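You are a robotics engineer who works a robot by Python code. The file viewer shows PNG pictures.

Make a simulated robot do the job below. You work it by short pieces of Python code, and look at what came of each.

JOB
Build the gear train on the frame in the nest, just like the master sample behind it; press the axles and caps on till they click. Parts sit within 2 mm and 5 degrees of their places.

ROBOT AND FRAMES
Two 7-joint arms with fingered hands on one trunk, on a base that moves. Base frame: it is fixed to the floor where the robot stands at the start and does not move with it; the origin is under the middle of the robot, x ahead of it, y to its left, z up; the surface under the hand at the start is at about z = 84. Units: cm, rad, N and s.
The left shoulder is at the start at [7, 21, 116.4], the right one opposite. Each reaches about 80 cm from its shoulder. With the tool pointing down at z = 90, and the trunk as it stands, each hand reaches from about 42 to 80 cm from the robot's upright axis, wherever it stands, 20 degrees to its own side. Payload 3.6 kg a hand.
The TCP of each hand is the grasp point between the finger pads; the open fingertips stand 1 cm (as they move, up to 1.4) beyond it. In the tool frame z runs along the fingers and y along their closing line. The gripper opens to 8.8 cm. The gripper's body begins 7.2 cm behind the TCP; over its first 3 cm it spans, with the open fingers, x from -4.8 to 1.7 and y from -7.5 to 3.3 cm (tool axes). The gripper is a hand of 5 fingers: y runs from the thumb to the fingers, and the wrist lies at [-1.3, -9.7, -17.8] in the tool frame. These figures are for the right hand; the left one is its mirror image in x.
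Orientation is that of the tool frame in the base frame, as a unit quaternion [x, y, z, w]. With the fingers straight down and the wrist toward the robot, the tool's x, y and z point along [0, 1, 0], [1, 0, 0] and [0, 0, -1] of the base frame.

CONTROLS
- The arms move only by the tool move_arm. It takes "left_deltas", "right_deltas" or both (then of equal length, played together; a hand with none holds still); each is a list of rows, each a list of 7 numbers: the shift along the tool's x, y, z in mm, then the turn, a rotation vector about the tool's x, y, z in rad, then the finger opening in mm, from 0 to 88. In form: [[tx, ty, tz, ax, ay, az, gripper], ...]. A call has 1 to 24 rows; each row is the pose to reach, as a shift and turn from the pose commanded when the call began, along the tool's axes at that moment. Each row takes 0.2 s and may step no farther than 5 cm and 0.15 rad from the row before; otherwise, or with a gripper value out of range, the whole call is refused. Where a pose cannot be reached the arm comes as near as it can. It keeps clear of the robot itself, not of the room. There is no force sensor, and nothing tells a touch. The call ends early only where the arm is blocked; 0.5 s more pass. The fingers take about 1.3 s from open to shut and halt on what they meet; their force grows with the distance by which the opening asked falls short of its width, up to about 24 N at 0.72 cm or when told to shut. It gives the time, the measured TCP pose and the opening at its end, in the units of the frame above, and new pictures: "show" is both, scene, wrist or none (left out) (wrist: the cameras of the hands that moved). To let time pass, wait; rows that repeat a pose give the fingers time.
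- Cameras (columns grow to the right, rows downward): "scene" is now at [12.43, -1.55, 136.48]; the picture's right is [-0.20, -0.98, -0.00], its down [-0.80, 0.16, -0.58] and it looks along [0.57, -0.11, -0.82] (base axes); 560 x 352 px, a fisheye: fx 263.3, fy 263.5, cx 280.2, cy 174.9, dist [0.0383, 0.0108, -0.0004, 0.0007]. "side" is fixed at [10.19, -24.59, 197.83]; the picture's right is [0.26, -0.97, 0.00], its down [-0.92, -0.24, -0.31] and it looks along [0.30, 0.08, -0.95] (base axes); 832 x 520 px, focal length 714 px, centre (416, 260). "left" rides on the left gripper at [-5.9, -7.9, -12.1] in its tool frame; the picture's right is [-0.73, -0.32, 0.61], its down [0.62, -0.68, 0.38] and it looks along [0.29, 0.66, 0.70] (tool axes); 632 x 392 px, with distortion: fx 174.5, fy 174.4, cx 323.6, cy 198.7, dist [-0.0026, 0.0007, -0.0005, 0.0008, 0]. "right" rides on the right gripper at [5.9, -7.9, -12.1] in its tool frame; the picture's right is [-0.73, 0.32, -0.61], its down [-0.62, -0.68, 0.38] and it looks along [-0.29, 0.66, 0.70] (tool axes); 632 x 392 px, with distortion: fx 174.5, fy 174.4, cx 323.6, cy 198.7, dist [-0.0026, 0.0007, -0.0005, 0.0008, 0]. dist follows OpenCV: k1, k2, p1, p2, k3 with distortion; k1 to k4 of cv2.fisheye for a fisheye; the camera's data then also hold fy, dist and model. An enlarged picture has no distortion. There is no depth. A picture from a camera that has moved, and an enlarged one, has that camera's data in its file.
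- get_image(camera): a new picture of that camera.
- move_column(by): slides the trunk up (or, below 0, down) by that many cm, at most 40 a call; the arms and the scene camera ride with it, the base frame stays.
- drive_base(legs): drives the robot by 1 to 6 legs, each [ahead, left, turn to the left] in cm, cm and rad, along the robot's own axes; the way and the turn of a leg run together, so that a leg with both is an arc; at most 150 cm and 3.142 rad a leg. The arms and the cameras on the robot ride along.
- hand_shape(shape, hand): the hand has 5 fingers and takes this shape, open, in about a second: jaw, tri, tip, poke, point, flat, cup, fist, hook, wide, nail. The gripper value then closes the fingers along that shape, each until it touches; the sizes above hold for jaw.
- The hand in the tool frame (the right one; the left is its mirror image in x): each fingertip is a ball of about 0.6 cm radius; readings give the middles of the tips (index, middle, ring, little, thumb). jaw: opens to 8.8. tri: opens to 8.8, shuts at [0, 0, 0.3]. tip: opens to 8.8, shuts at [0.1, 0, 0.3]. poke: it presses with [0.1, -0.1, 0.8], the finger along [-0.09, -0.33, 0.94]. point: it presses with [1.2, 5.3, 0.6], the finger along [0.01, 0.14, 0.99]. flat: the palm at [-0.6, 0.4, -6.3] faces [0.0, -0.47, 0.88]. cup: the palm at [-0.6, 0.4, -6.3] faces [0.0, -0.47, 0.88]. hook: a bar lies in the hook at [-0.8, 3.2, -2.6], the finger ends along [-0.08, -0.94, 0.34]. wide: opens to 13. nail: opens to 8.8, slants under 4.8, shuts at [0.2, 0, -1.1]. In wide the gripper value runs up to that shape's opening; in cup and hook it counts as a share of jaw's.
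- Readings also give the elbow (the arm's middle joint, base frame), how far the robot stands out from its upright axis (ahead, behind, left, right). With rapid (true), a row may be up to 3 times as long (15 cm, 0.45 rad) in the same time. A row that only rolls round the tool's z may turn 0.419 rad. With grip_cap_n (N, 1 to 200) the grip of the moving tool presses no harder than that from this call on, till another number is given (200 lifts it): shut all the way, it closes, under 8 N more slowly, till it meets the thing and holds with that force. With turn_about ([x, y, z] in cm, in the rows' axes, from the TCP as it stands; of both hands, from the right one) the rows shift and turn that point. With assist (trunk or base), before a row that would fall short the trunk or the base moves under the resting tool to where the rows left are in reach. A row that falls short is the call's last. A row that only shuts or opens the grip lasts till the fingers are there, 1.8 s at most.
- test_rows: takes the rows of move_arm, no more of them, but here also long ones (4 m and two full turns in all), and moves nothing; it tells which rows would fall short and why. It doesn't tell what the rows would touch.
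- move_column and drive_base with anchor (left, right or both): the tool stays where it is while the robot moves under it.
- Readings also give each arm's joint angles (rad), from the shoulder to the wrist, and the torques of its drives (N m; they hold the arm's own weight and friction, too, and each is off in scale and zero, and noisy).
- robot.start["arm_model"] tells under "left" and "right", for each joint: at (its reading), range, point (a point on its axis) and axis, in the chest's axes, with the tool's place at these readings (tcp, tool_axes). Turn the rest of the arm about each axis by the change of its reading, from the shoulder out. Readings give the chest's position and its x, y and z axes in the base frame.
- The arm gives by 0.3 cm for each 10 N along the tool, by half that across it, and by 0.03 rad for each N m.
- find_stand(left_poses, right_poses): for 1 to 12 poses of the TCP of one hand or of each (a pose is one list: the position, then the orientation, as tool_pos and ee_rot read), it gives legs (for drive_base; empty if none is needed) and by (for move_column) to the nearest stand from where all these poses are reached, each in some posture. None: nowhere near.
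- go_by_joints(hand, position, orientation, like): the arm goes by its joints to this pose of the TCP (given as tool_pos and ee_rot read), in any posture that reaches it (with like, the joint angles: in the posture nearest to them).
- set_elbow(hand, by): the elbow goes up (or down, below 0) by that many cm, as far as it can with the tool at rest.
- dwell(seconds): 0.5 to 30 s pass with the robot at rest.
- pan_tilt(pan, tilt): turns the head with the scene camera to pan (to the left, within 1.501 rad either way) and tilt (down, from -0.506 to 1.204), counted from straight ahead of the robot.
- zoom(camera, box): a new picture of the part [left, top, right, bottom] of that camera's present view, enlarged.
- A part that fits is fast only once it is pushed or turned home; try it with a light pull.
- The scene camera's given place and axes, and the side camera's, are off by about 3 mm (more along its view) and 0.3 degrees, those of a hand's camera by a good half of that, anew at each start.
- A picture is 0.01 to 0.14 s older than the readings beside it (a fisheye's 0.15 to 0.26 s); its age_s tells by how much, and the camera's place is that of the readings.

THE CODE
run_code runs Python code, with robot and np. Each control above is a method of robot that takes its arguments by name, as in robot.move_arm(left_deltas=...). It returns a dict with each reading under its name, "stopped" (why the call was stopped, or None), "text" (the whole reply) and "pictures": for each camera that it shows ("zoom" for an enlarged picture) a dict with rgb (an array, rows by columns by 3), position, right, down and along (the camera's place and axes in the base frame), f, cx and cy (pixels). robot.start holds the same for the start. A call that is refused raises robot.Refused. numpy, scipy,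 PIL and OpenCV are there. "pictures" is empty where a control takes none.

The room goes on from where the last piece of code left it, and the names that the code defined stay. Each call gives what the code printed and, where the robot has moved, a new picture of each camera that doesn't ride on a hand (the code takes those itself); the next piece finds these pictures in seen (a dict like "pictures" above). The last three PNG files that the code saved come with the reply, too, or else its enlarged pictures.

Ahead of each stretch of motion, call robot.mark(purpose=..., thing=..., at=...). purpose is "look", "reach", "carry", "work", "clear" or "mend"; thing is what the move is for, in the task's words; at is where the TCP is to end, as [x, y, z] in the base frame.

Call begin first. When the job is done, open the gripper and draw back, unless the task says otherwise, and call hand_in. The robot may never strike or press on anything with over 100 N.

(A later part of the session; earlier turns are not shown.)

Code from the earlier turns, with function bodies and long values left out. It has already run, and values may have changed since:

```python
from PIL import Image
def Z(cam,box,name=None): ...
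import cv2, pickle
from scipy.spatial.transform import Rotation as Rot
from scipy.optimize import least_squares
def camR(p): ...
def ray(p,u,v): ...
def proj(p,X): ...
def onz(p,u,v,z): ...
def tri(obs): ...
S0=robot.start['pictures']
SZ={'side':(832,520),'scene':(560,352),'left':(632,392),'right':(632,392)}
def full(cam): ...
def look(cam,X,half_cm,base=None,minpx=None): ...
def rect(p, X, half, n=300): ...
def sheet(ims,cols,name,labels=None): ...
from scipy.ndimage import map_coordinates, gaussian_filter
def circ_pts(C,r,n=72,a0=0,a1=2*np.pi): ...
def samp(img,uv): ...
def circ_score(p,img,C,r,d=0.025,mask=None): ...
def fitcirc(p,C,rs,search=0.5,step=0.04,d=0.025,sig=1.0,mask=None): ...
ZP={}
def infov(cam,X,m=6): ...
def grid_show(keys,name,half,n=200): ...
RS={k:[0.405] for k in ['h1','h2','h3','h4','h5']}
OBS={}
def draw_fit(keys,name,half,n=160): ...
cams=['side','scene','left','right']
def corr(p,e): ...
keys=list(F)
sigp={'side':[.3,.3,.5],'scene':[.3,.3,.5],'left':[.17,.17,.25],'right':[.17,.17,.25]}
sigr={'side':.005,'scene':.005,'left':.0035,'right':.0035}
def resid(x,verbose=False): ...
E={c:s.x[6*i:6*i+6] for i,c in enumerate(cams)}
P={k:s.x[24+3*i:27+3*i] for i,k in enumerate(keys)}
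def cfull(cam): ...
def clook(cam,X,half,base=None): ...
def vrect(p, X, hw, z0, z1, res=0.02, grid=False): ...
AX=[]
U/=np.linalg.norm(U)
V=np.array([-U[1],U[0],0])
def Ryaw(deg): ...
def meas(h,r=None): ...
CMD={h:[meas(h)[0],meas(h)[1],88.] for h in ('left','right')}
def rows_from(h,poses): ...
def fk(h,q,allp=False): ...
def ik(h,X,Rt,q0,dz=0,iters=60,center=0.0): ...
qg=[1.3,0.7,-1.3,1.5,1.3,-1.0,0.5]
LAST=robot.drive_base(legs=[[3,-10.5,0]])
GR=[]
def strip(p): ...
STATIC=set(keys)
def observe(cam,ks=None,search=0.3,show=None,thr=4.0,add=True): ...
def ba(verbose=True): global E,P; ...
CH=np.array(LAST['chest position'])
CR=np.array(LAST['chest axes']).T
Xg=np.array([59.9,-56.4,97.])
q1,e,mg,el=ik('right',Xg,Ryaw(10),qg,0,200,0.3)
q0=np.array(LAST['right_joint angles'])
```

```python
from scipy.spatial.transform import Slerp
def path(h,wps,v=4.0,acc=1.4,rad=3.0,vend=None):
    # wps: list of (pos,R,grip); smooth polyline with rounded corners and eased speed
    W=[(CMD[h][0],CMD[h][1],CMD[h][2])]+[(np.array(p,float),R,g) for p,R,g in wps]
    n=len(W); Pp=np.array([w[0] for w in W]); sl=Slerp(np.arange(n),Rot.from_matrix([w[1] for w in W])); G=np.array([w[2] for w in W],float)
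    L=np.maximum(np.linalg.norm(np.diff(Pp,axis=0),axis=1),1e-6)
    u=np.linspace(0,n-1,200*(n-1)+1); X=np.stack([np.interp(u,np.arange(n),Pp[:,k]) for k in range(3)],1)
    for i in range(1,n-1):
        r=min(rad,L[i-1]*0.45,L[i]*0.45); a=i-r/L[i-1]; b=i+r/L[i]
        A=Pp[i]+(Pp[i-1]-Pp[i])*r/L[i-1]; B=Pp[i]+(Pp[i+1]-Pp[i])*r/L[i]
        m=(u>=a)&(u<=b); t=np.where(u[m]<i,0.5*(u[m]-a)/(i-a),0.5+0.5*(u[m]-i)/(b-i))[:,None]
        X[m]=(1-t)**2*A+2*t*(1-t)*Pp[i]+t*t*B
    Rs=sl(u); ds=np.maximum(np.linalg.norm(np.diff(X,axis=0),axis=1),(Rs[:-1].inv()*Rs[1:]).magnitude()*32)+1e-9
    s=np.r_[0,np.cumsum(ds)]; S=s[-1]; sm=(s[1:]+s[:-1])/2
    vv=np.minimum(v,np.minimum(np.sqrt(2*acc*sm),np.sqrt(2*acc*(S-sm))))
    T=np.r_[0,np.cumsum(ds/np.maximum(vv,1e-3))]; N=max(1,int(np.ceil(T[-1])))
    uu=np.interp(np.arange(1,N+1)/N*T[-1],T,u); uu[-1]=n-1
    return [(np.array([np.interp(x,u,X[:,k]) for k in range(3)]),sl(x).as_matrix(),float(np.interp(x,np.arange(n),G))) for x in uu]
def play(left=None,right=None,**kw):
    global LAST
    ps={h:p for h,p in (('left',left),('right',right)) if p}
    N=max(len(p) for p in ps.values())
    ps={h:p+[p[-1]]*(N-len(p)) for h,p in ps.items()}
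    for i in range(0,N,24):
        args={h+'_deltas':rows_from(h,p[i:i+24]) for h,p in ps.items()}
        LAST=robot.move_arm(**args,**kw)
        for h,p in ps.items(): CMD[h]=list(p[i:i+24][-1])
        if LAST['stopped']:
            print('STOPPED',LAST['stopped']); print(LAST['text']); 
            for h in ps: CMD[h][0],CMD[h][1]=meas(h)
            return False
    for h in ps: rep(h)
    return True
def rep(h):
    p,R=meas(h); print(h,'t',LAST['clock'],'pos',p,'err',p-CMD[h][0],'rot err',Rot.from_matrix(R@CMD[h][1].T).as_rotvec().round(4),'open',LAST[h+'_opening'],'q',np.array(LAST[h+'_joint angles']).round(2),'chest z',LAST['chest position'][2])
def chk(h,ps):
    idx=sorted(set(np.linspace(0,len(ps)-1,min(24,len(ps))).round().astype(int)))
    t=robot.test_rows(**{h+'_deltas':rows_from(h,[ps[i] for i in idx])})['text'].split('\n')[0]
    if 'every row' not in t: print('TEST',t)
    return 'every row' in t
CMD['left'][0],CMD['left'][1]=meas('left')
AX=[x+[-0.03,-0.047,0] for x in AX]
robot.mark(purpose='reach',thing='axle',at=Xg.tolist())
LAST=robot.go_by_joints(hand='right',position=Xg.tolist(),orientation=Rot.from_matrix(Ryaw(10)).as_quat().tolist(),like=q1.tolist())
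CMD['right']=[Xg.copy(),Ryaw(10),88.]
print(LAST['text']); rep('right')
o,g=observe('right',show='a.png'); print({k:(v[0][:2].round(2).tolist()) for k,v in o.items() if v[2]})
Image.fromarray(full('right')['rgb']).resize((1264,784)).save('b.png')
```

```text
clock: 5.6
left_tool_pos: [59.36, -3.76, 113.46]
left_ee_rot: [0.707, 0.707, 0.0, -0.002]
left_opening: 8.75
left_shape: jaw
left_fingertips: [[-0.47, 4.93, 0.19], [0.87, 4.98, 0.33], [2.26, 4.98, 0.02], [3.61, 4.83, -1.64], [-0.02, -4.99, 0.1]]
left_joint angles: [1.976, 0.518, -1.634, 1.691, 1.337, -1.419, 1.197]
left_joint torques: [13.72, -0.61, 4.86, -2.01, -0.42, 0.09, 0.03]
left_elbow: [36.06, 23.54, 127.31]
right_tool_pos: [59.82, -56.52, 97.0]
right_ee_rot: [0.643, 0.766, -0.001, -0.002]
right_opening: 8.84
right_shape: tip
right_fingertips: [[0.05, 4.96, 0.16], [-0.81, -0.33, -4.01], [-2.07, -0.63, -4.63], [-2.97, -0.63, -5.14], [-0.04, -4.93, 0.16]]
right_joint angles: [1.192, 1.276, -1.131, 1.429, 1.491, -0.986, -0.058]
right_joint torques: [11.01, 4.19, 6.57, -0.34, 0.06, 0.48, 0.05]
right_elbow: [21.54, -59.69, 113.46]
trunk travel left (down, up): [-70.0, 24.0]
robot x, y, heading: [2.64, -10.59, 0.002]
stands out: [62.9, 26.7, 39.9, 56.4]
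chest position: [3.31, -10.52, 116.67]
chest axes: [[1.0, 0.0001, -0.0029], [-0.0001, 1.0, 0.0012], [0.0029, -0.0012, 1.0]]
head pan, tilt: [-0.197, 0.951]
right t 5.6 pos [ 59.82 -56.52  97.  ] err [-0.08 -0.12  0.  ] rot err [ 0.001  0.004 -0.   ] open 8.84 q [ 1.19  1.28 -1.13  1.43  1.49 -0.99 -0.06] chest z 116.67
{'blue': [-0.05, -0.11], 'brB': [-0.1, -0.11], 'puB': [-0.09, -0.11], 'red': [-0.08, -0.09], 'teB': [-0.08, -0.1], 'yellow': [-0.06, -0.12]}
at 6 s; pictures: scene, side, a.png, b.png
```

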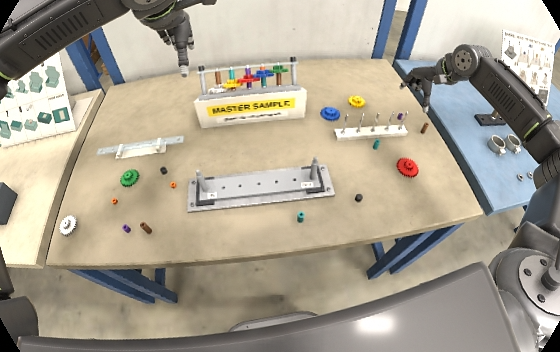

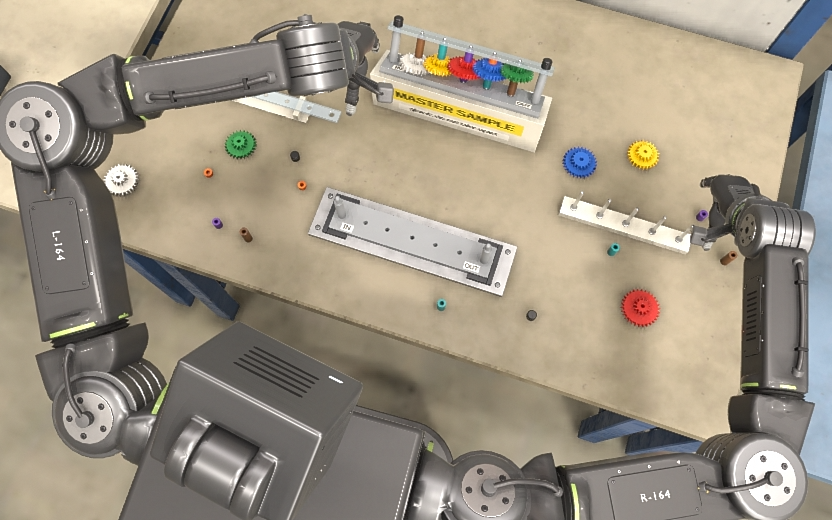

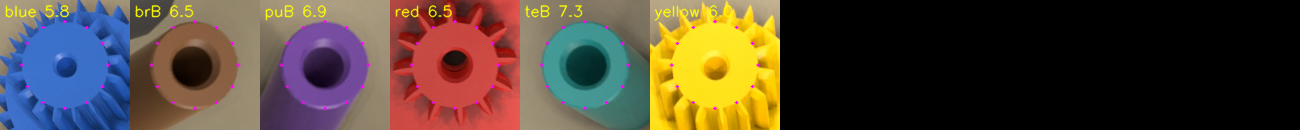

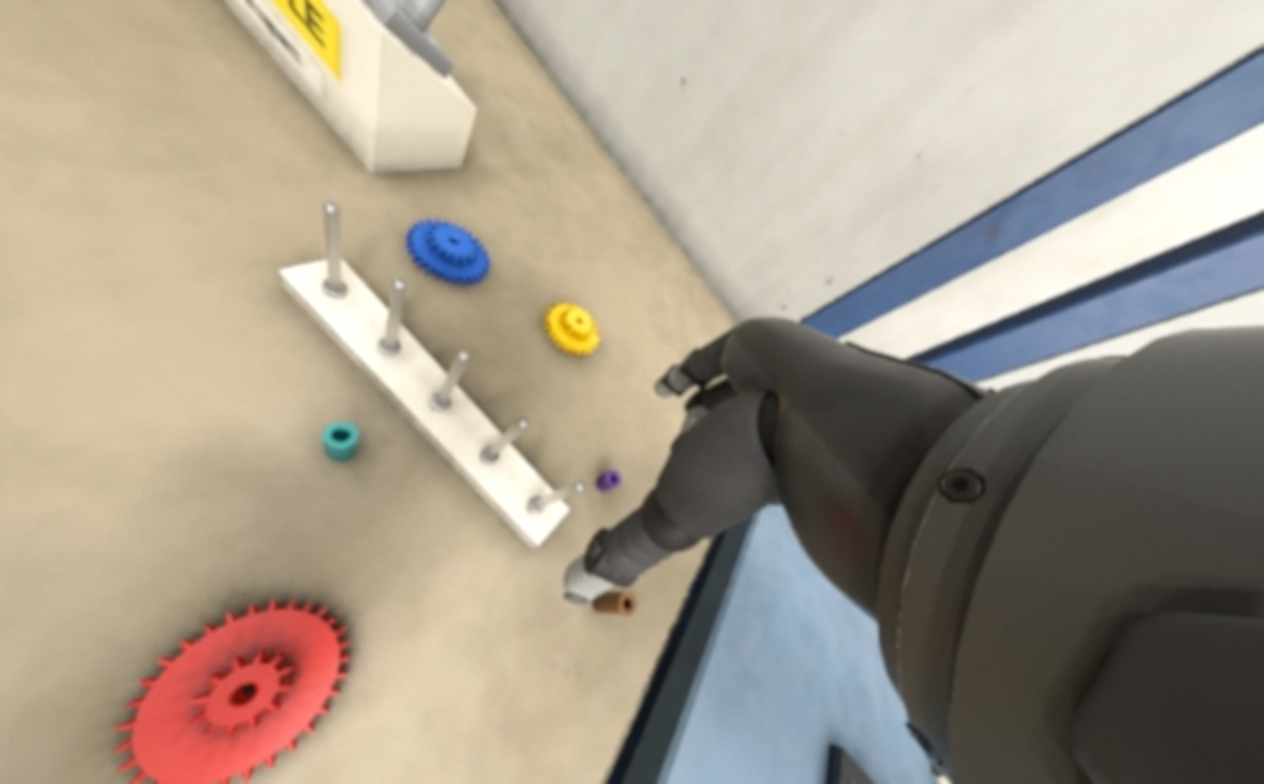

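```python
import inspect
src=inspect.getsource(ba) if False else None
for i in range(5):
    k='a%d'%(i+1); P[k]=np.array([AX[i][0],AX[i][1],85.68]); RS[k]=[0.57]; keys.append(k); STATIC.add(k)
ks=['a%d'%i for i in range(1,6)]
o,g=observe('side',ks+['blue','yellow','teB','red','capB','h1','h5'],show='a.png',search=0.25); print({k:(v[0][:2].round(2).tolist()) for k,v in o.items() if v[2]})
del GR[-2]
o,g=observe('right',show='b.png',search=0.25); print({k:(v[0][:2].round(2).tolist()) for k,v in o.items() if v[2]})
o,g=observe('scene',show='c.png',search=0.3); print({k:(v[0][:2].round(2).tolist()) for k,v in o.items() if v[2]})
```

```text
{'a1': [0.07, -0.05], 'a2': [0.1, -0.08], 'a3': [0.07, -0.05], 'a4': [0.05, -0.04], 'a5': [0.01, -0.02], 'blue': [-0.0, 0.01], 'yellow': [0.0, -0.0], 'teB': [-0.0, -0.0], 'red': [-0.0, -0.0], 'capB': [-0.02, 0.02], 'h1': [-0.01, 0.01], 'h5': [-0.0, -0.0]}
{'a1': [-0.01, -0.07], 'a2': [0.04, -0.12], 'a3': [-0.08, -0.14], 'a4': [-0.05, -0.09], 'a5': [-0.08, -0.11], 'blue': [-0.05, -0.11], 'brB': [-0.1, -0.11], 'puB': [-0.09, -0.11], 'red': [-0.08, -0.09], 'teB': [-0.08, -0.1], 'yellow': [-0.06, -0.13]}
{'a1': [0.14, -0.03], 'a2': [0.18, -0.08], 'a3': [0.15, -0.06], 'a4': [0.13, -0.07], 'a5': [0.1, -0.06], 'blue': [0.05, 0.05], 'brA': [-0.04, 0.09], 'brB': [0.06, -0.02], 'capA': [-0.03, 0.08], 'capB': [0.02, 0.07], 'green': [-0.05, 0.09], 'h1': [-0.03, 0.1], 'h2': [-0.02, 0.09], 'h3': [-0.02, 0.09], 'h4': [-0.01, 0.08], 'h5': [-0.0, 0.07], 'orA': [-0.06, 0.08], 'orB': [-0.03, 0.1], 'puA': [-0.05, 0.09], 'puB': [0.07, 0.0], 'red': [0.02, 0.02], 'teA': [-0.01, 0.09], 'teB': [0.03, 0.04], 'white': [-0.07, 0.05], 'yellow': [0.07, 0.02]}
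at 6 s; pictures: a.png, b.png, c.png
```

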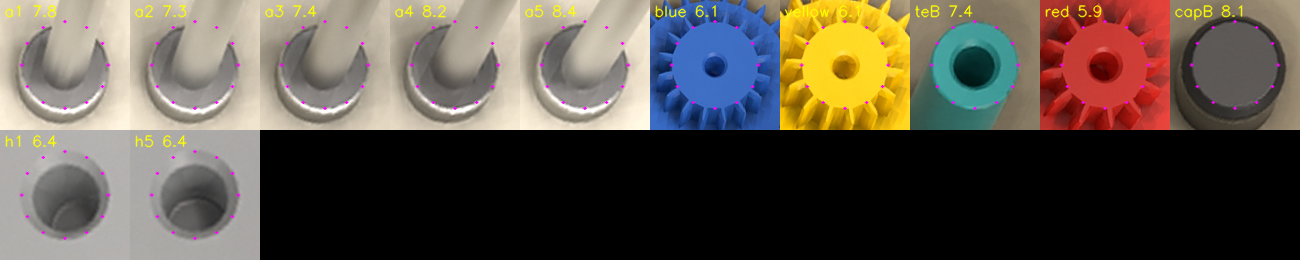

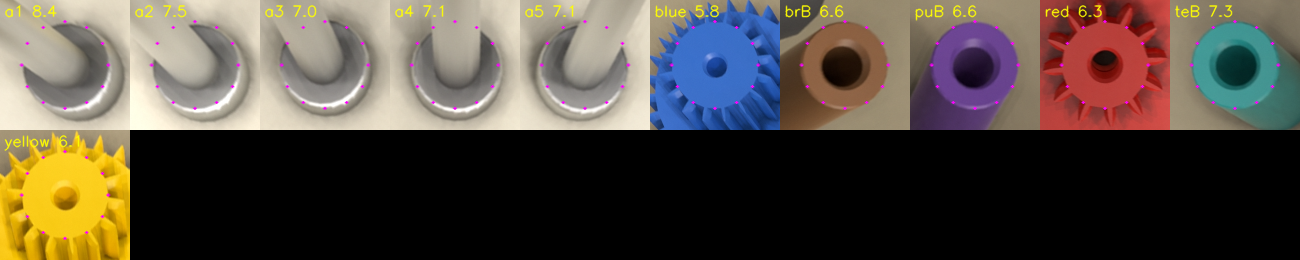

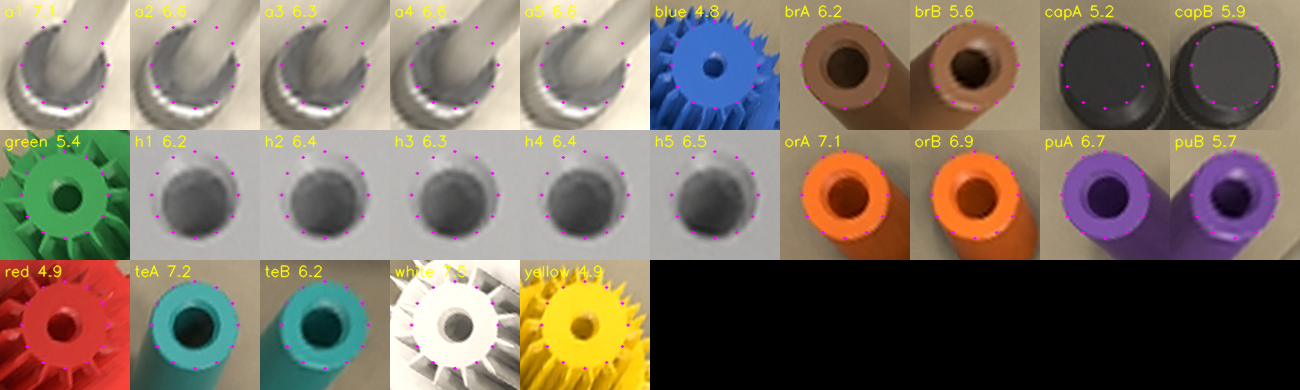

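```python
GS={'side':(1e-3,1e-5),'scene':(0.08,0.0015),'left':(0.05,0.0012),'right':(0.05,0.0012)}
def pre_g(g):
    ks=list(g['obs']); p0=g['obs'][ks[0]][0]
    xy=np.array([[(g['obs'][k][1][0]-g['obs'][k][0]['cx'])/g['obs'][k][0]['f'],(g['obs'][k][1][1]-g['obs'][k][0]['cy'])/g['obs'][k][0]['f'],1] for k in ks])
    return camR(p0),p0['position'],ks,xy/np.linalg.norm(xy,axis=1)[:,None],np.array([0.035 if (k.startswith('cap') or k[0]=='a') else 0.012 for k in ks])
def gres(e,R,pos,X,d):
    R2=Rot.from_rotvec(e[3:]).as_matrix().T@R; return np.cross((X-pos-R.T@e[:3])@R2.T,d)
def ba(verbose=True):
    nG=len(GR); nk=len(keys); pre=[pre_g(g) for g in GR]; kis=[[keys.index(k) for k in p[2]] for p in pre]
    def res(x,parts=False):
        Ee=x[:24].reshape(4,6); Pp=x[24:24+3*nk].reshape(nk,3); Gg=x[24+3*nk:].reshape(nG,6); r=[];pp=[]
        for i,c in enumerate(cams): r+= [Ee[i,:3]/sigp[c],Ee[i,3:]/sigr[c]]
        for j,(R,pos,ks,d,sg) in enumerate(pre):
            c=GR[j]['cam']; er=gres(Ee[cams.index(c)]+Gg[j],R,pos,Pp[kis[j]],d); pp.append(er); r.append((er/sg[:,None]).ravel())
            a,b=GS[c]; a=a*(2.5 if (j<7 and c!='side') else 1); r+=[Gg[j,:3]/a,Gg[j,3:]/b]
        Q=dict(zip(keys,Pp)); t=[]
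        for a,b,d in (('h1','h2',3.8),('h2','h3',4.4),('h3','h4',4.0),('h4','h5',4.2)):
            t+=[(np.linalg.norm(Q[a]-Q[b])-d)/0.01,(Q[a][2]-Q[b][2])/0.003]
        for k,hh in dict(orA=.9,orB=.9,puA=1.8,puB=1.8,teA=2.7,teB=2.7,brA=3.6,brB=3.6,white=1.8,green=1.8,blue=1.8,yellow=1.8,red=1.8,capA=1.4,capB=1.4).items():
            t.append((Q[k][2]-hh-Q['orA'][2]+.9)/0.015)
        for i in range(2,6): t.append((Q['a%d'%i][2]-Q['a1'][2])/0.005)
        r.append(t)
        return pp if parts else np.concatenate(r)
    x0=np.r_[np.concatenate([E[c] for c in cams]),np.concatenate([P[k] for k in keys]),np.concatenate([g.get('G',np.zeros(6)) for g in GR])]
    s=least_squares(res,x0,loss='soft_l1',f_scale=2.0,x_scale='jac',max_nfev=25)
    old=P['h3'].copy()
    for i,c in enumerate(cams): E[c]=s.x[6*i:6*i+6]
    for i,k in enumerate(keys): P[k]=s.x[24+3*i:27+3*i]
    Gg=s.x[24+3*nk:].reshape(nG,6); pp=res(s.x,True)
    for g,G in zip(GR,Gg): g['G']=G
    global U,V,ZT
    U=(P['h5']-P['h1']); U[2]=0; U/=np.linalg.norm(U); V=np.array([-U[1],U[0],0]); P['p0']=P['h1']-U*4.2; P['p6']=P['h5']+U*4.2; ZT=P['orA'][2]-0.9
    if verbose:
        cov=np.linalg.inv(s.jac.T@s.jac); sd=np.sqrt(np.diag(cov))
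        print('h3',P['h3'],'shift',P['h3']-old,'sd',sd[30:33],'table',ZT)
        for c in cams: print(c,E[c][:3],np.degrees(E[c][3:]))
        for j in range(max(0,nG-5),nG): print(j,GR[j]['cam'],len(pp[j]),Gg[j,:3],np.degrees(Gg[j,3:]),'max',np.linalg.norm(pp[j],axis=1).max().round(3))
GNOW={c:np.zeros(6) for c in cams}
def reg(cam,ks=None,show=None,add=True,search=0.3,verbose=True):
    o,g=observe(cam,ks,search=search,show=show,add=False,thr=4.5)
    GNOW[cam]=np.zeros(6)
    for it in range(6):
        if not g['obs']: print(cam,'no landmarks'); return
        R,pos,kk,d,sg=pre_g(g); X=np.array([P[k] for k in kk]); a,b=GS[cam]
        s=least_squares(lambda G:np.r_[(gres(E[cam]+G,R,pos,X,d)/sg[:,None]).ravel(),G[:3]/a,G[3:]/b],np.zeros(6),loss='soft_l1',x_scale='jac')
        er=np.linalg.norm(gres(E[cam]+s.x,R,pos,X,d),axis=1); w=np.argmax(er/sg)
        if er[w]/sg[w]<3.5: break
        del g['obs'][kk[w]]
    GNOW[cam]=s.x; g['G']=s.x
    if add and len(kk)>=3: GR.append(g)
    if verbose: print(cam,'reg',kk,'G world',R.T@s.x[:3],np.degrees(R.T@s.x[3:]),'max',er.max().round(3))
def rlook(cam,X,half):
    e=E[cam]+GNOW[cam]; return corr(look(cam,X,half,corr(full(cam),e)),e)
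def tool(h):
    # tool pose in the map, from the registered hand camera
    p,R=meas(h); b=full(h); Rc=camR(b); G=GNOW[h]
    dR=Rot.from_rotvec(Rc.T@G[3:]).as_matrix()
    return b['position']+Rc.T@G[:3]+dR@(p-b['position']),dR@R
ba()
for i in range(1,6): print(P['a%d'%i])
reg('right',add=False); print(tool('right')[0],meas('right')[0])
b=full('right'); p,R=meas('right'); print(R.T@(b['position']-p))
p,R=meas('right',robot.start); print(R.T@(S0['right']['position']-p))
```

```text
h3 [ 48.437 -13.617  86.327] shift [ 0.003 -0.056  0.05 ] sd [0.142 0.119 0.153] table 84.09414643861005
side [-0.075 -0.079  0.272] [-0.159 -0.035 -0.074]
scene [0.006 0.444 0.246] [-0.033 -0.075 -0.057]
left [-0.096 -0.16   0.045] [-0.033  0.023  0.162]
right [ 0.025  0.069 -0.071] [-0.083 -0.088  0.046]
5 left 10 [-0.061 -0.012 -0.036] [-0.015  0.018 -0.023] max 0.005
6 right 12 [-0.006  0.047  0.035] [0.019 0.01  0.02 ] max 0.021
7 side 12 [ 0. -0.  0.] [0. 0. 0.] max 0.024
8 right 11 [-0.006 -0.02   0.003] [ 0.013 -0.03  -0.043] max 0.047
9 scene 25 [0.037 0.003 0.018] [-0.025 -0.031  0.032] max 0.022
[ 60.928 -38.451  85.833]
[ 60.653 -42.941  85.833]
[ 60.344 -47.443  85.833]
[ 60.077 -51.922  85.833]
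[ 59.799 -56.424  85.833]
right reg ['a1', 'a2', 'a3', 'a4', 'a5', 'blue', 'brB', 'puB', 'red', 'teB', 'yellow'] G world [0.011 0.02  0.   ] [-0.016  0.017  0.054] max 0.057
[ 59.831 -56.496  96.999] [ 59.82 -56.52  97.  ]
[  5.862  -7.855 -12.027]
[  5.987  -7.677 -11.961]
at 6 s; pictures: 254_zoom.png, 255_zoom.png, 256_zoom.png
```

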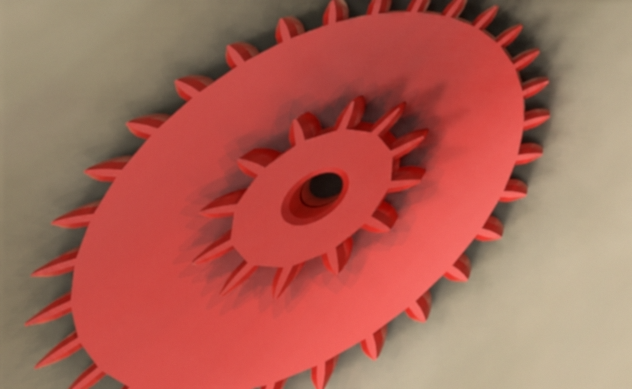

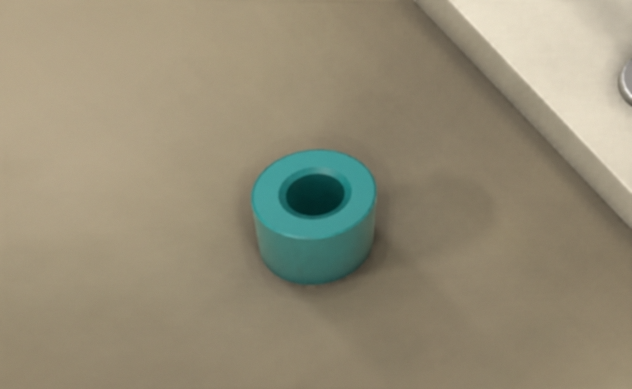

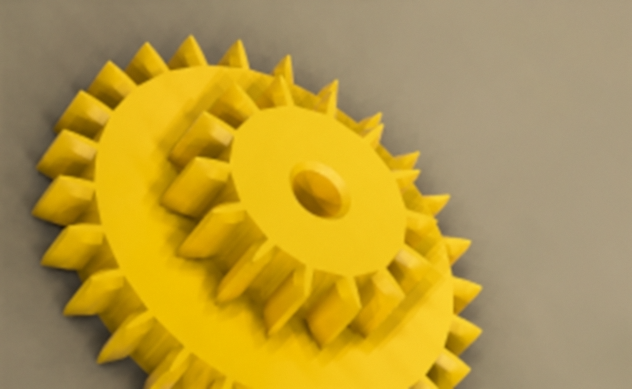

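```python
MT={'right':np.array([5.9,-7.87,-12.07]),'left':np.array([-5.9,-7.87,-12.07])}
MR={}
for h in ('right','left'):
    Ms=[camR(S0[h])@meas(h,robot.start)[1],camR(full(h))@meas(h)[1]]
    MR[h]=Rot.from_matrix(Ms).mean().as_matrix(); print(np.degrees((Rot.from_matrix(Ms[0])*Rot.from_matrix(Ms[1]).inv()).as_rotvec()))
def tool(h):
    q=corr(full(h),GNOW[h]); Rt=camR(q).T@MR[h]
    return q['position']-Rt@MT[h],Rt
def show_tool(h):
    p,R=tool(h); print(h,'cam-tool',p,'minus cmd',p-CMD[h][0],'minus reading',p-meas(h)[0],'rot',Rot.from_matrix(R@CMD[h][1].T).as_rotvec().round(4)); return p,R
p,R=show_tool('right')
off=p-CMD['right'][0]
Rg=Ryaw(10); tgt=np.array([P['a5'][0],P['a5'][1],89.9])-Rg@[0.05,0,0]
pr=path('right',[(tgt-off+[0,0,3],Rg,30),(tgt-off,Rg,22)],v=1.6,acc=0.8)
pl=path('left',[([52,14,101],Ryaw(-45),88)])
print(len(pr),len(pl),chk('right',pr),chk('left',pl))
robot.mark(purpose='reach',thing='axle',at=tgt.tolist())
play(left=pl,right=pr)
print(LAST['right_fingertips'])
reg('right'); p,R=show_tool('right'); reg('scene',['blue','yellow','teB','red','capB','h1','h5','a1','a2','puB','brB'])
def mark_pts(p,pts_,col=(255,0,255),r=3):
    im=p['rgb'].copy()
    for X in pts_:
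        u,v=proj(p,X)-0.5; cv2.circle(im,(int(u*16),int(v*16)),r*16,col,1,cv2.LINE_AA,4)
    return im
def tips_view(h,cam,half=4):
    p,R=tool(h); q=rlook(cam,p,half); im=q['rgb'].copy()
    for t in LAST[h+'_fingertips']:
        X=p+R@t; d=X-q['position']; d/=np.linalg.norm(d); a=np.cross(d,[0,0,1]); a/=np.linalg.norm(a); b=np.cross(d,a)
        for th in np.linspace(0,6.283,24,endpoint=False):
            u,v=proj(q,X+0.6*(a*np.cos(th)+b*np.sin(th)))-0.5; cv2.circle(im,(int(u*16),int(v*16)),16,(255,0,255),-1,cv2.LINE_AA,4)
    return im
Image.fromarray(tips_view('right','right',3)).save('a.png'); Image.fromarray(tips_view('right','scene',4)).save('b.png'); Image.fromarray(tips_view('right','side',4)).save('c.png')
```

```text
[ 0.085 -0.055  0.202]
[-0.019 -0.037  0.062]
right cam-tool [ 59.855 -56.513  96.952] minus cmd [-0.045 -0.113 -0.048] minus reading [ 0.035  0.007 -0.048] rot [ 0.003  0.004 -0.   ]
7 9 True True
left t 8.8 pos [ 51.81  14.17 100.93] err [-0.19  0.17 -0.07] rot err [-0.005 -0.004  0.001] open 8.75 q [ 1.83  1.26 -1.8   1.99  1.7  -0.9  -0.09] chest z 116.61
right t 8.8 pos [ 59.75 -56.2   90.01] err [-0.103  0.16   0.062] rot err [ 0.001  0.004 -0.   ] open 2.3 q [ 1.06  1.25 -1.17  1.39  1.48 -0.82 -0.08] chest z 116.61
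[[-0.05, 1.7, 0.36], [-0.65, -0.29, -3.97], [-2.07, -0.63, -4.63], [-2.97, -0.63, -5.14], [-0.05, -1.84, 0.33]]
right reg ['a1', 'a2', 'a3', 'a4', 'a5', 'blue', 'brB', 'red', 'teB', 'yellow'] G world [ 0.042 -0.034  0.032] [-0.044 -0.023 -0.038] max 0.063
right cam-tool [ 59.782 -56.369  90.055] minus cmd [-0.072 -0.009  0.107] minus reading [ 0.032 -0.169  0.045] rot [ 0.002  0.004 -0.   ]
scene reg ['blue', 'yellow', 'teB', 'red', 'capB', 'h1', 'h5', 'a1', 'a2', 'brB'] G world [ 0.018 -0.011 -0.022] [ 0.029  0.025 -0.017] max 0.024
at 9 s; pictures: scene, side, a.png, b.png, c.png
```

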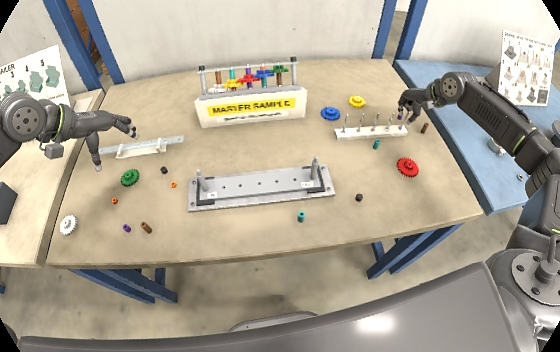

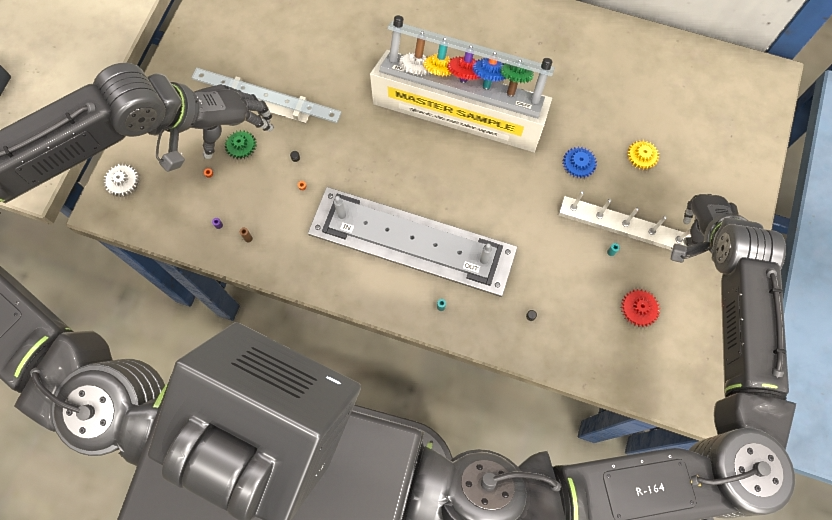

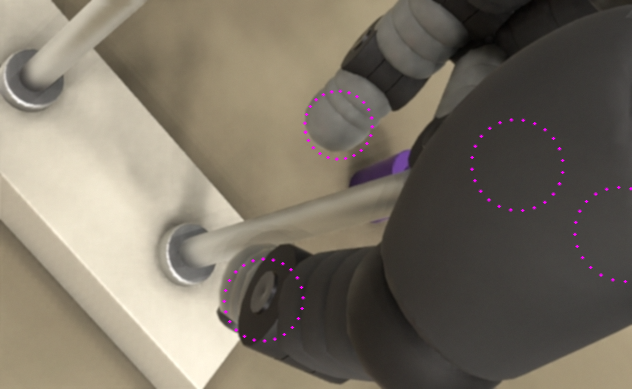

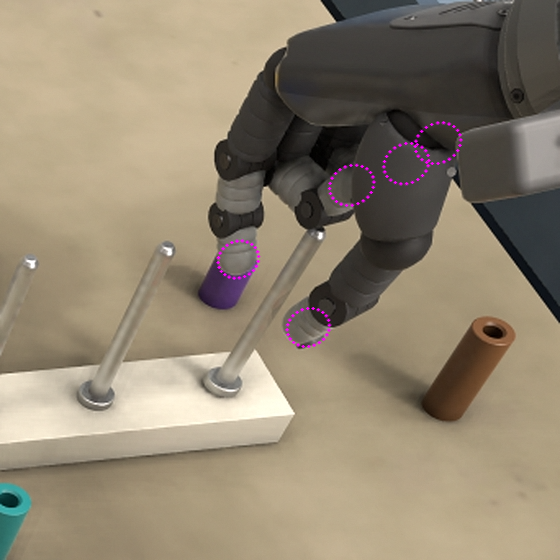

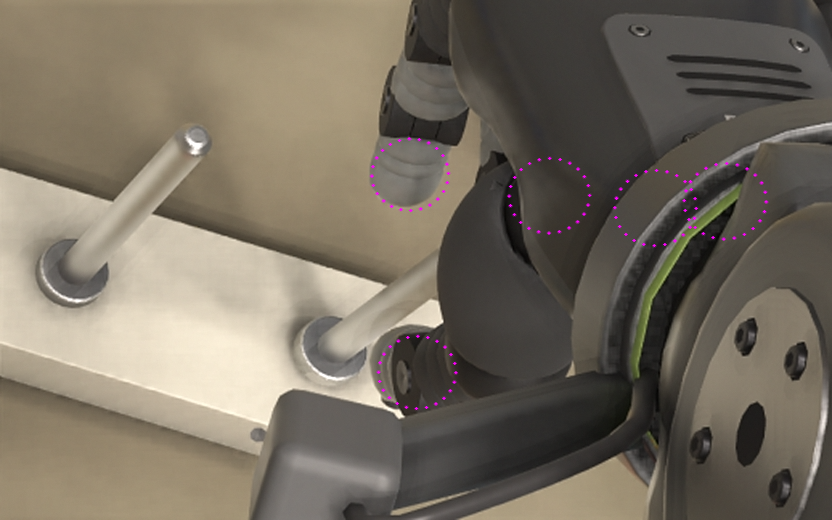

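```python
p,R=tool('right'); ax=np.array([P['a5'][0],P['a5'][1],p[2]]); loc=R.T@(ax-p); print(loc)
d=R@np.array([loc[0]-0.03,0,0]); d[2]=0
c=CMD['right']
play(right=[(c[0]+d,c[1],14),(c[0]+d,c[1],0)])
STATIC.discard('a5')
print(LAST['right_fingertips'])
reg('right',add=False); p,R=show_tool('right'); print(R.T@(ax-p)); reg('scene',['blue','yellow','teB','red','capB','h1','h5','a1','a2','brB'],add=False)
Image.fromarray(tips_view('right','right',3)).save('a.png'); Image.fromarray(tips_view('right','scene',4)).save('b.png')
q=rlook('scene',ax,4.5); i1=vrect(q,ax,1.5,84,93.5,0.015,True); q=rlook('right',ax-[0,0,1],4.5); i2=vrect(q,ax,1.5,84,93.5,0.015,True); sheet([i1,i2],2,'c.png')
```

```text
[-0.058  0.008 -0.   ]
right t 10.8 pos [ 59.87 -56.38  90.01] err [0.002 0.066 0.062] rot err [ 0.001  0.004 -0.   ] open 0.01 q [ 1.06  1.25 -1.17  1.39  1.48 -0.82 -0.08] chest z 116.6
[[0.48, -1.37, -0.54], [-0.67, -0.15, -4.4], [-2.14, -0.58, -5.06], [-2.98, -0.7, -5.59], [-0.46, 0.8, -0.3]]
right reg ['a1', 'a2', 'a3', 'a4', 'blue', 'brB', 'red', 'teB', 'yellow'] G world [ 0.043 -0.024 -0.094] [-0.024  0.063 -0.087] max 0.072
right cam-tool [ 59.791 -56.409  89.955] minus cmd [-0.077  0.037  0.007] minus reading [-0.079 -0.029 -0.055] rot [ 0.003  0.005 -0.   ]
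[-0.016  0.005 -0.1  ]
scene reg ['blue', 'yellow', 'teB', 'red', 'capB', 'h1', 'h5', 'a1', 'a2', 'brB'] G world [ 0.002 -0.017 -0.022] [ 0.03   0.016 -0.015] max 0.022
at 11 s; pictures: scene, side, a.png, b.png, c.png
```

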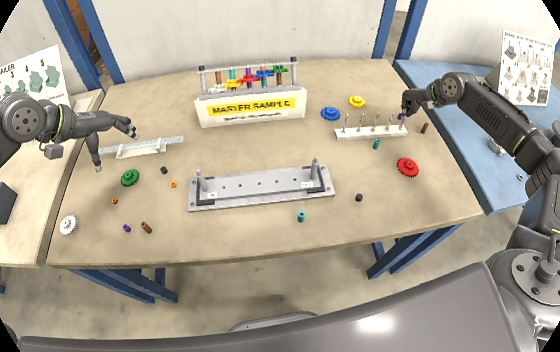

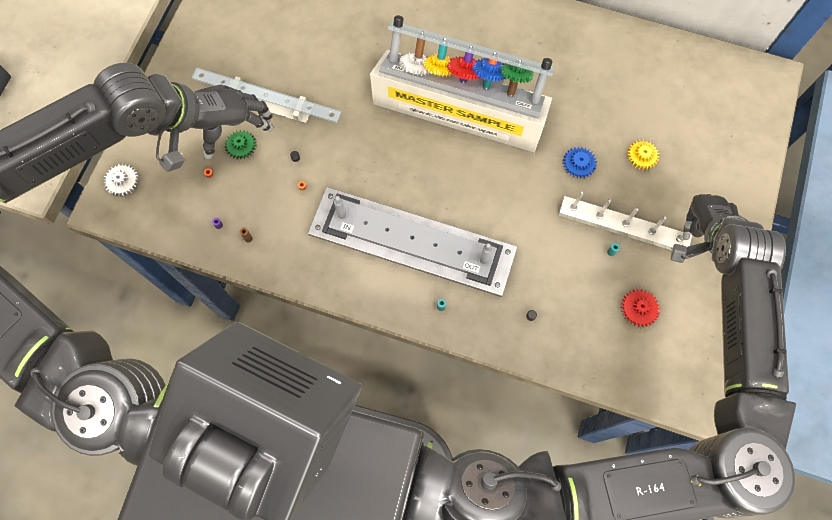

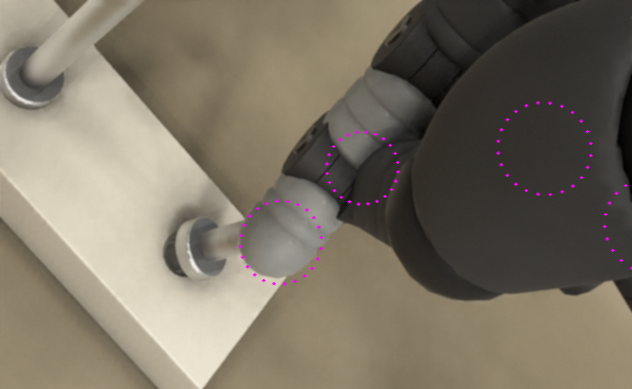

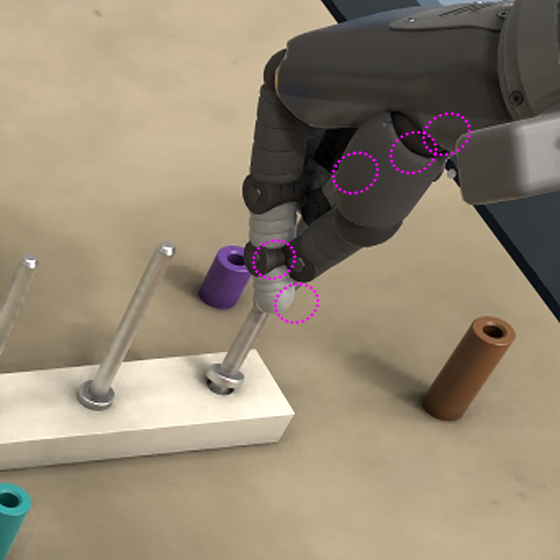

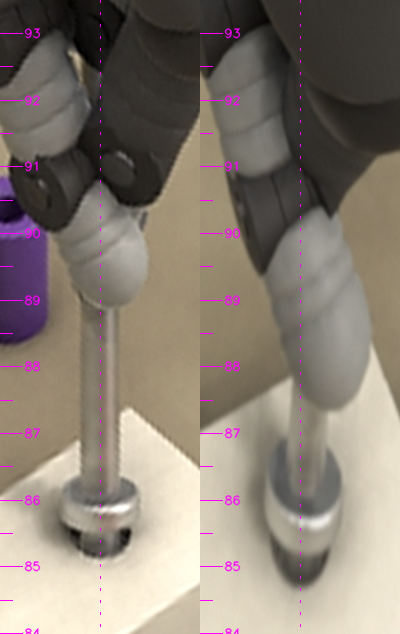

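```python
c=[x.copy() if hasattr(x,'copy') else x for x in CMD['right']]
robot.mark(purpose='mend',thing='axle',at=(c[0]+[0,0,2.5]).tolist())
play(right=[(c[0],c[1],10),(c[0],c[1],26)])
print(LAST['right_fingertips'])
reg('right',add=False); p,R=show_tool('right'); reg('scene',['blue','yellow','teB','red','capB','h1','h5','a1','a2','brB'],add=False)
Image.fromarray(tips_view('right','right',3)).save('a.png'); Image.fromarray(tips_view('right','scene',4)).save('b.png')
```

```text
right t 12.3 pos [ 59.87 -56.4   90.04] err [0.002 0.046 0.092] rot err [ 0.001  0.004 -0.   ] open 2.66 q [ 1.06  1.25 -1.17  1.39  1.48 -0.82 -0.08] chest z 116.6
[[0.03, 1.83, 0.27], [-0.71, -0.32, -3.98], [-2.02, -0.58, -4.72], [-3.09, -0.64, -5.25], [0.01, -1.98, 0.23]]
right reg ['a1', 'a2', 'a3', 'a4', 'blue', 'brB', 'red', 'teB', 'yellow'] G world [ 0.041 -0.018 -0.091] [-0.017  0.061 -0.091] max 0.052
right cam-tool [ 59.793 -56.434  89.99 ] minus cmd [-0.076  0.013  0.042] minus reading [-0.077 -0.034 -0.05 ] rot [ 0.003  0.004 -0.   ]
scene reg ['blue', 'yellow', 'teB', 'red', 'capB', 'h1', 'h5', 'a1', 'a2', 'brB'] G world [ 0.015 -0.021 -0.02 ] [ 0.029  0.022 -0.016] max 0.024
at 12 s; pictures: scene, side, a.png, b.png
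```

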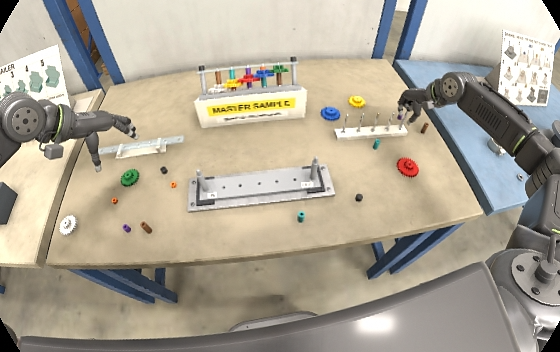

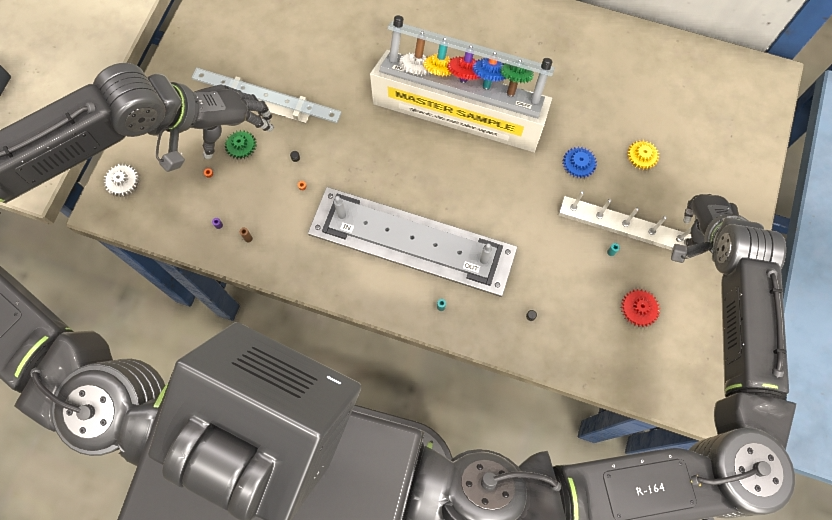

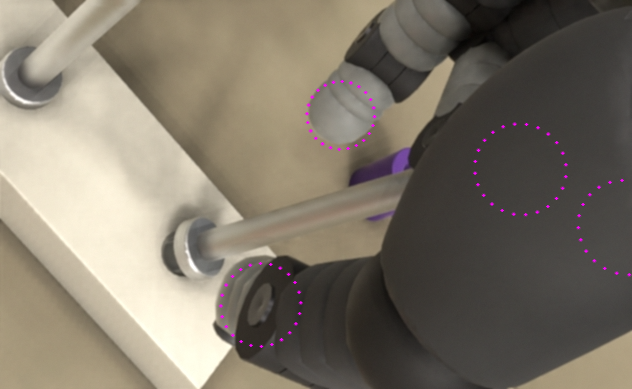

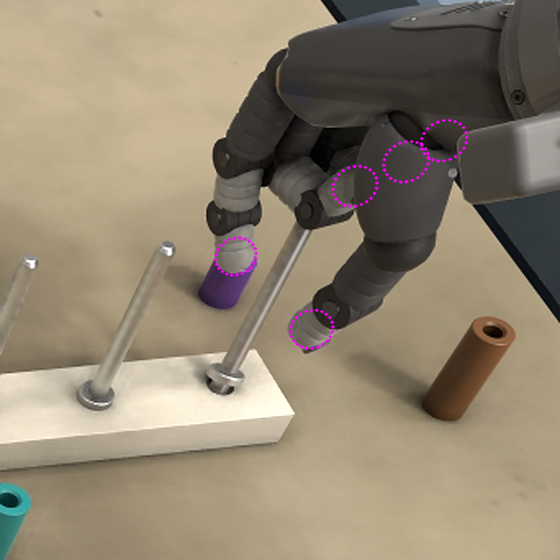

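```python
c=CMD['right']
play(right=path('right',[(c[0]+[0,0,2.6],c[1],40)],v=1.5,acc=1.0))
LAST=robot.hand_shape(shape='tri',hand='right'); CMD['right'][2]=88.
print(LAST['right_fingertips'],LAST['right_opening'])
reg('right',add=False); p,R=show_tool('right'); reg('scene',['blue','yellow','teB','red','capB','h1','h5','a1','a2','brB'],add=False)
Image.fromarray(tips_view('right','right',6)).save('a.png'); Image.fromarray(tips_view('right','scene',7)).save('b.png')
ax=P['a5']+[0,0,3]
sheet([vrect(rlook(cc,ax,4.5),ax,1.5,84,93.5,0.015,True) for cc in ('scene','right','side')],3,'c.png')
```

```text
right t 13.8 pos [ 59.87 -56.38  92.61] err [0.002 0.066 0.062] rot err [ 0.001  0.004 -0.   ] open 3.9 q [ 1.1   1.26 -1.14  1.41  1.48 -0.88 -0.07] chest z 116.6
[[0.62, 4.77, 0.16], [-0.75, 4.6, 0.29], [-2.02, -0.58, -4.72], [-3.09, -0.64, -5.25], [-0.05, -4.88, 0.08]] 7.85
right reg ['a1', 'a2', 'a3', 'a4', 'blue', 'brB', 'puB', 'red', 'teB', 'yellow'] G world [0.034 0.005 0.085] [ 0.059 -0.053 -0.061] max 0.037
right cam-tool [ 59.839 -56.423  92.573] minus cmd [-0.029  0.024  0.025] minus reading [-0.031 -0.033 -0.037] rot [0.002 0.005 0.   ]
scene reg ['blue', 'yellow', 'teB', 'red', 'capB', 'h1', 'h5', 'a1', 'a2', 'brB'] G world [ 0.024 -0.011 -0.025] [ 0.022  0.024 -0.023] max 0.007
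at 15 s; pictures: scene, side, a.png, b.png, c.png
```

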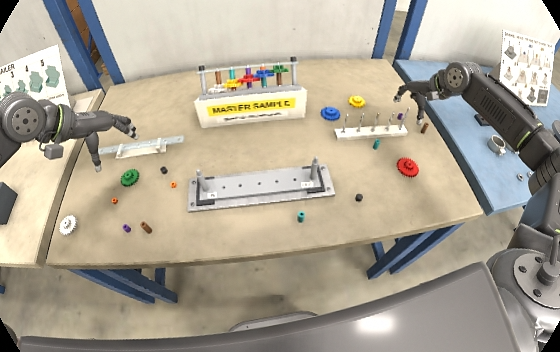

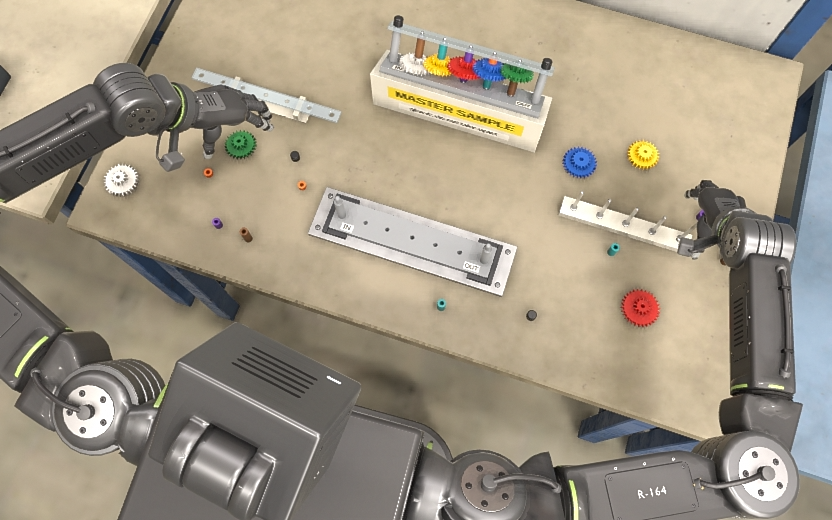

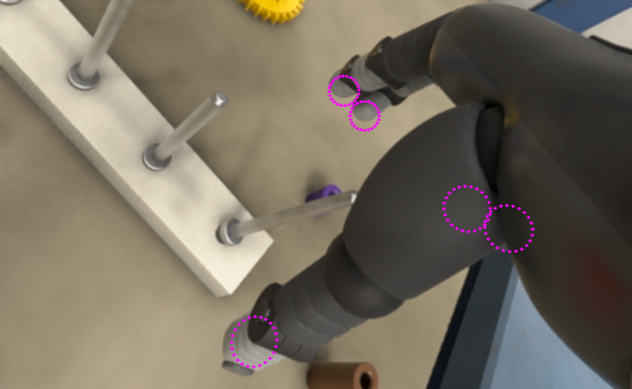

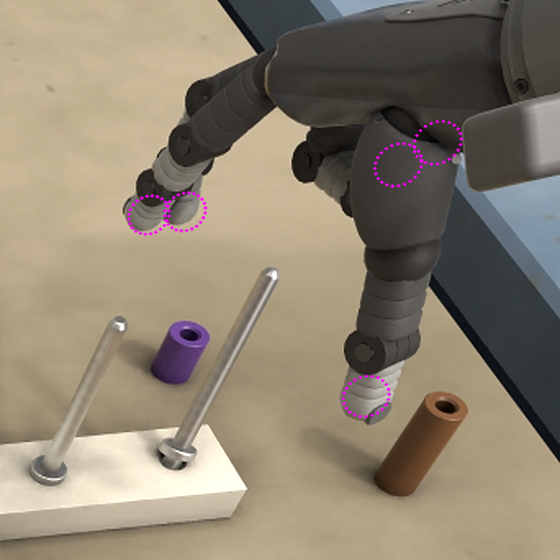

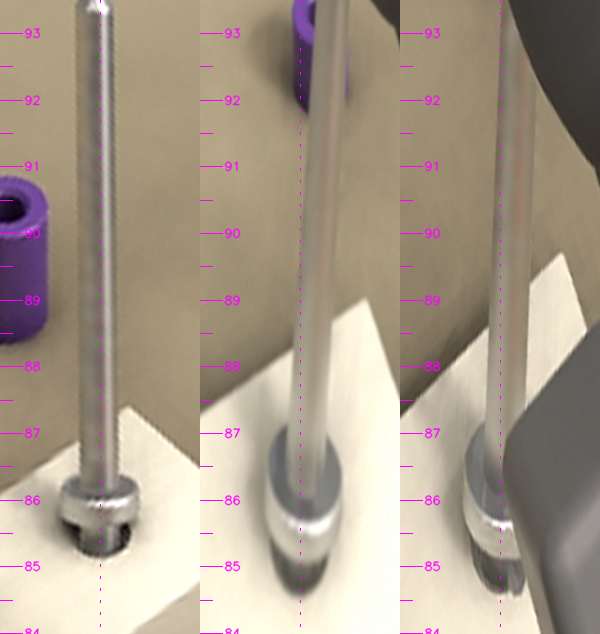

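```python
def rod_pts(p,C,D,s,r):
    A=C[None]+s[:,None]*D[None]; v=A-p['position']; n=np.cross(v,D); n/=np.linalg.norm(n,axis=1)[:,None]
    return A,n
def rod_score(p,img,C,D,s,r,d=0.025):
    A,n=rod_pts(p,C,D,s,r); sc=0
    for sg in (-1,1):
        a=samp(img,proj(p,A+sg*n*(r-d))); b=samp(img,proj(p,A+sg*n*(r+d)))
        sc+=np.sqrt(np.linalg.norm(a-b,axis=-1)+1).mean()
    return sc/2
def ring(C,D,r,n=48):
    a=np.cross(D,[0,1,0]); a/=np.linalg.norm(a); b=np.cross(D,a); t=np.linspace(0,2*np.pi,n,endpoint=False)
    return C+r*(np.cos(t)[:,None]*a+np.sin(t)[:,None]*b)
def plane_of_rod(p,C,D,s0,s1,r=0.3,search=0.6):
    # lateral offsets of the rod's two ends in this view
    img=gaussian_filter(p['rgb'].astype(float),(1,1,0)); s=np.linspace(s0,s1,25); A,n=rod_pts(p,C,D,s,r)
    o=np.arange(-search-0.5,search+0.5,0.01)
    I=samp(img,proj(p,A[:,None]+n[:,None]*o[None,:,None]))
    Gd=np.sqrt(np.linalg.norm(I[:,4:]-I[:,:-4],axis=-1)+1); oo=o[2:-2]; k=int(round(r/0.01))
    S=Gd[:,2*k:]+Gd[:,:-2*k]; oc=oo[k:-k]
    g=np.arange(-search,search,0.01); w=np.linspace(0,1,25)
    off=g[:,None,None]*(1-w)+g[None,:,None]*w
    idx=np.clip(np.round((off-oc[0])/0.01).astype(int),0,len(oc)-1)
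    T=S[np.arange(25)[None,None],idx].mean(-1); i,j=np.unravel_index(T.argmax(),T.shape)
    a=A[0]+n[0]*g[i]; b=A[-1]+n[-1]*g[j]; nn=np.cross(a-p['position'],b-p['position']); nn/=np.linalg.norm(nn)
    return nn,nn@p['position'],T.max()/2,(g[i],g[j])
def rod_from_planes(pl,z):
    N=np.array([x[0] for x in pl]); d=np.array([x[1] for x in pl])
    f=lambda zz:np.r_[np.linalg.lstsq(N[:,:2],d-N[:,2]*zz,rcond=None)[0],zz]
    C=f(z); D=f(z+1)-C; return C,D/np.linalg.norm(D)
def draw_axle(p,C,D,L=6.3):
    # C: top of the collar
    im=p['rgb'].copy(); pts_=[ring(C,D,0.6,24),ring(C-D*0.3,D,0.6,24),ring(C+D*L,D,0.15,8)]
    A,n=rod_pts(p,C,D,np.linspace(0.2,L-0.3,20),0.3); pts_+=[A+0.3*n,A-0.3*n]
    for X in np.concatenate(pts_):
        u,v=proj(p,X)-0.5; cv2.circle(im,(int(u*16),int(v*16)),14,(255,0,255),-1,cv2.LINE_AA,4)
    return im
ps_={cc:rlook(cc,ax,5) for cc in ('scene','right','side')}
C=P['a5']+[0.1,-0.1,0.3]; D=np.array([0.12,-0.1,1]); D/=np.linalg.norm(D)
pl=[plane_of_rod(ps_[cc],C,D,1.0,5.0) for cc in ps_]; print([(round(x[2],1),np.round(x[3],2)) for x in pl])
C,D=rod_from_planes(pl,86.05); print(C,D,np.degrees(np.arccos(D[2])),C-P['a5'])
for cc,n in zip(ps_,'abc'): Image.fromarray(draw_axle(ps_[cc],C,D)).save(n+'.png')
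```

```text
[(np.float64(4.2), array([-0.21, -0.21])), (np.float64(3.4), array([0.06, 0.24])), (np.float64(5.3), array([0.05, 0.16]))]
[ 60.942 -57.269  86.05 ] [ 0.272 -0.248  0.93 ] 21.605618657032682 [ 1.143 -0.844  0.217]
at 15 s; pictures: a.png, b.png, c.png
```

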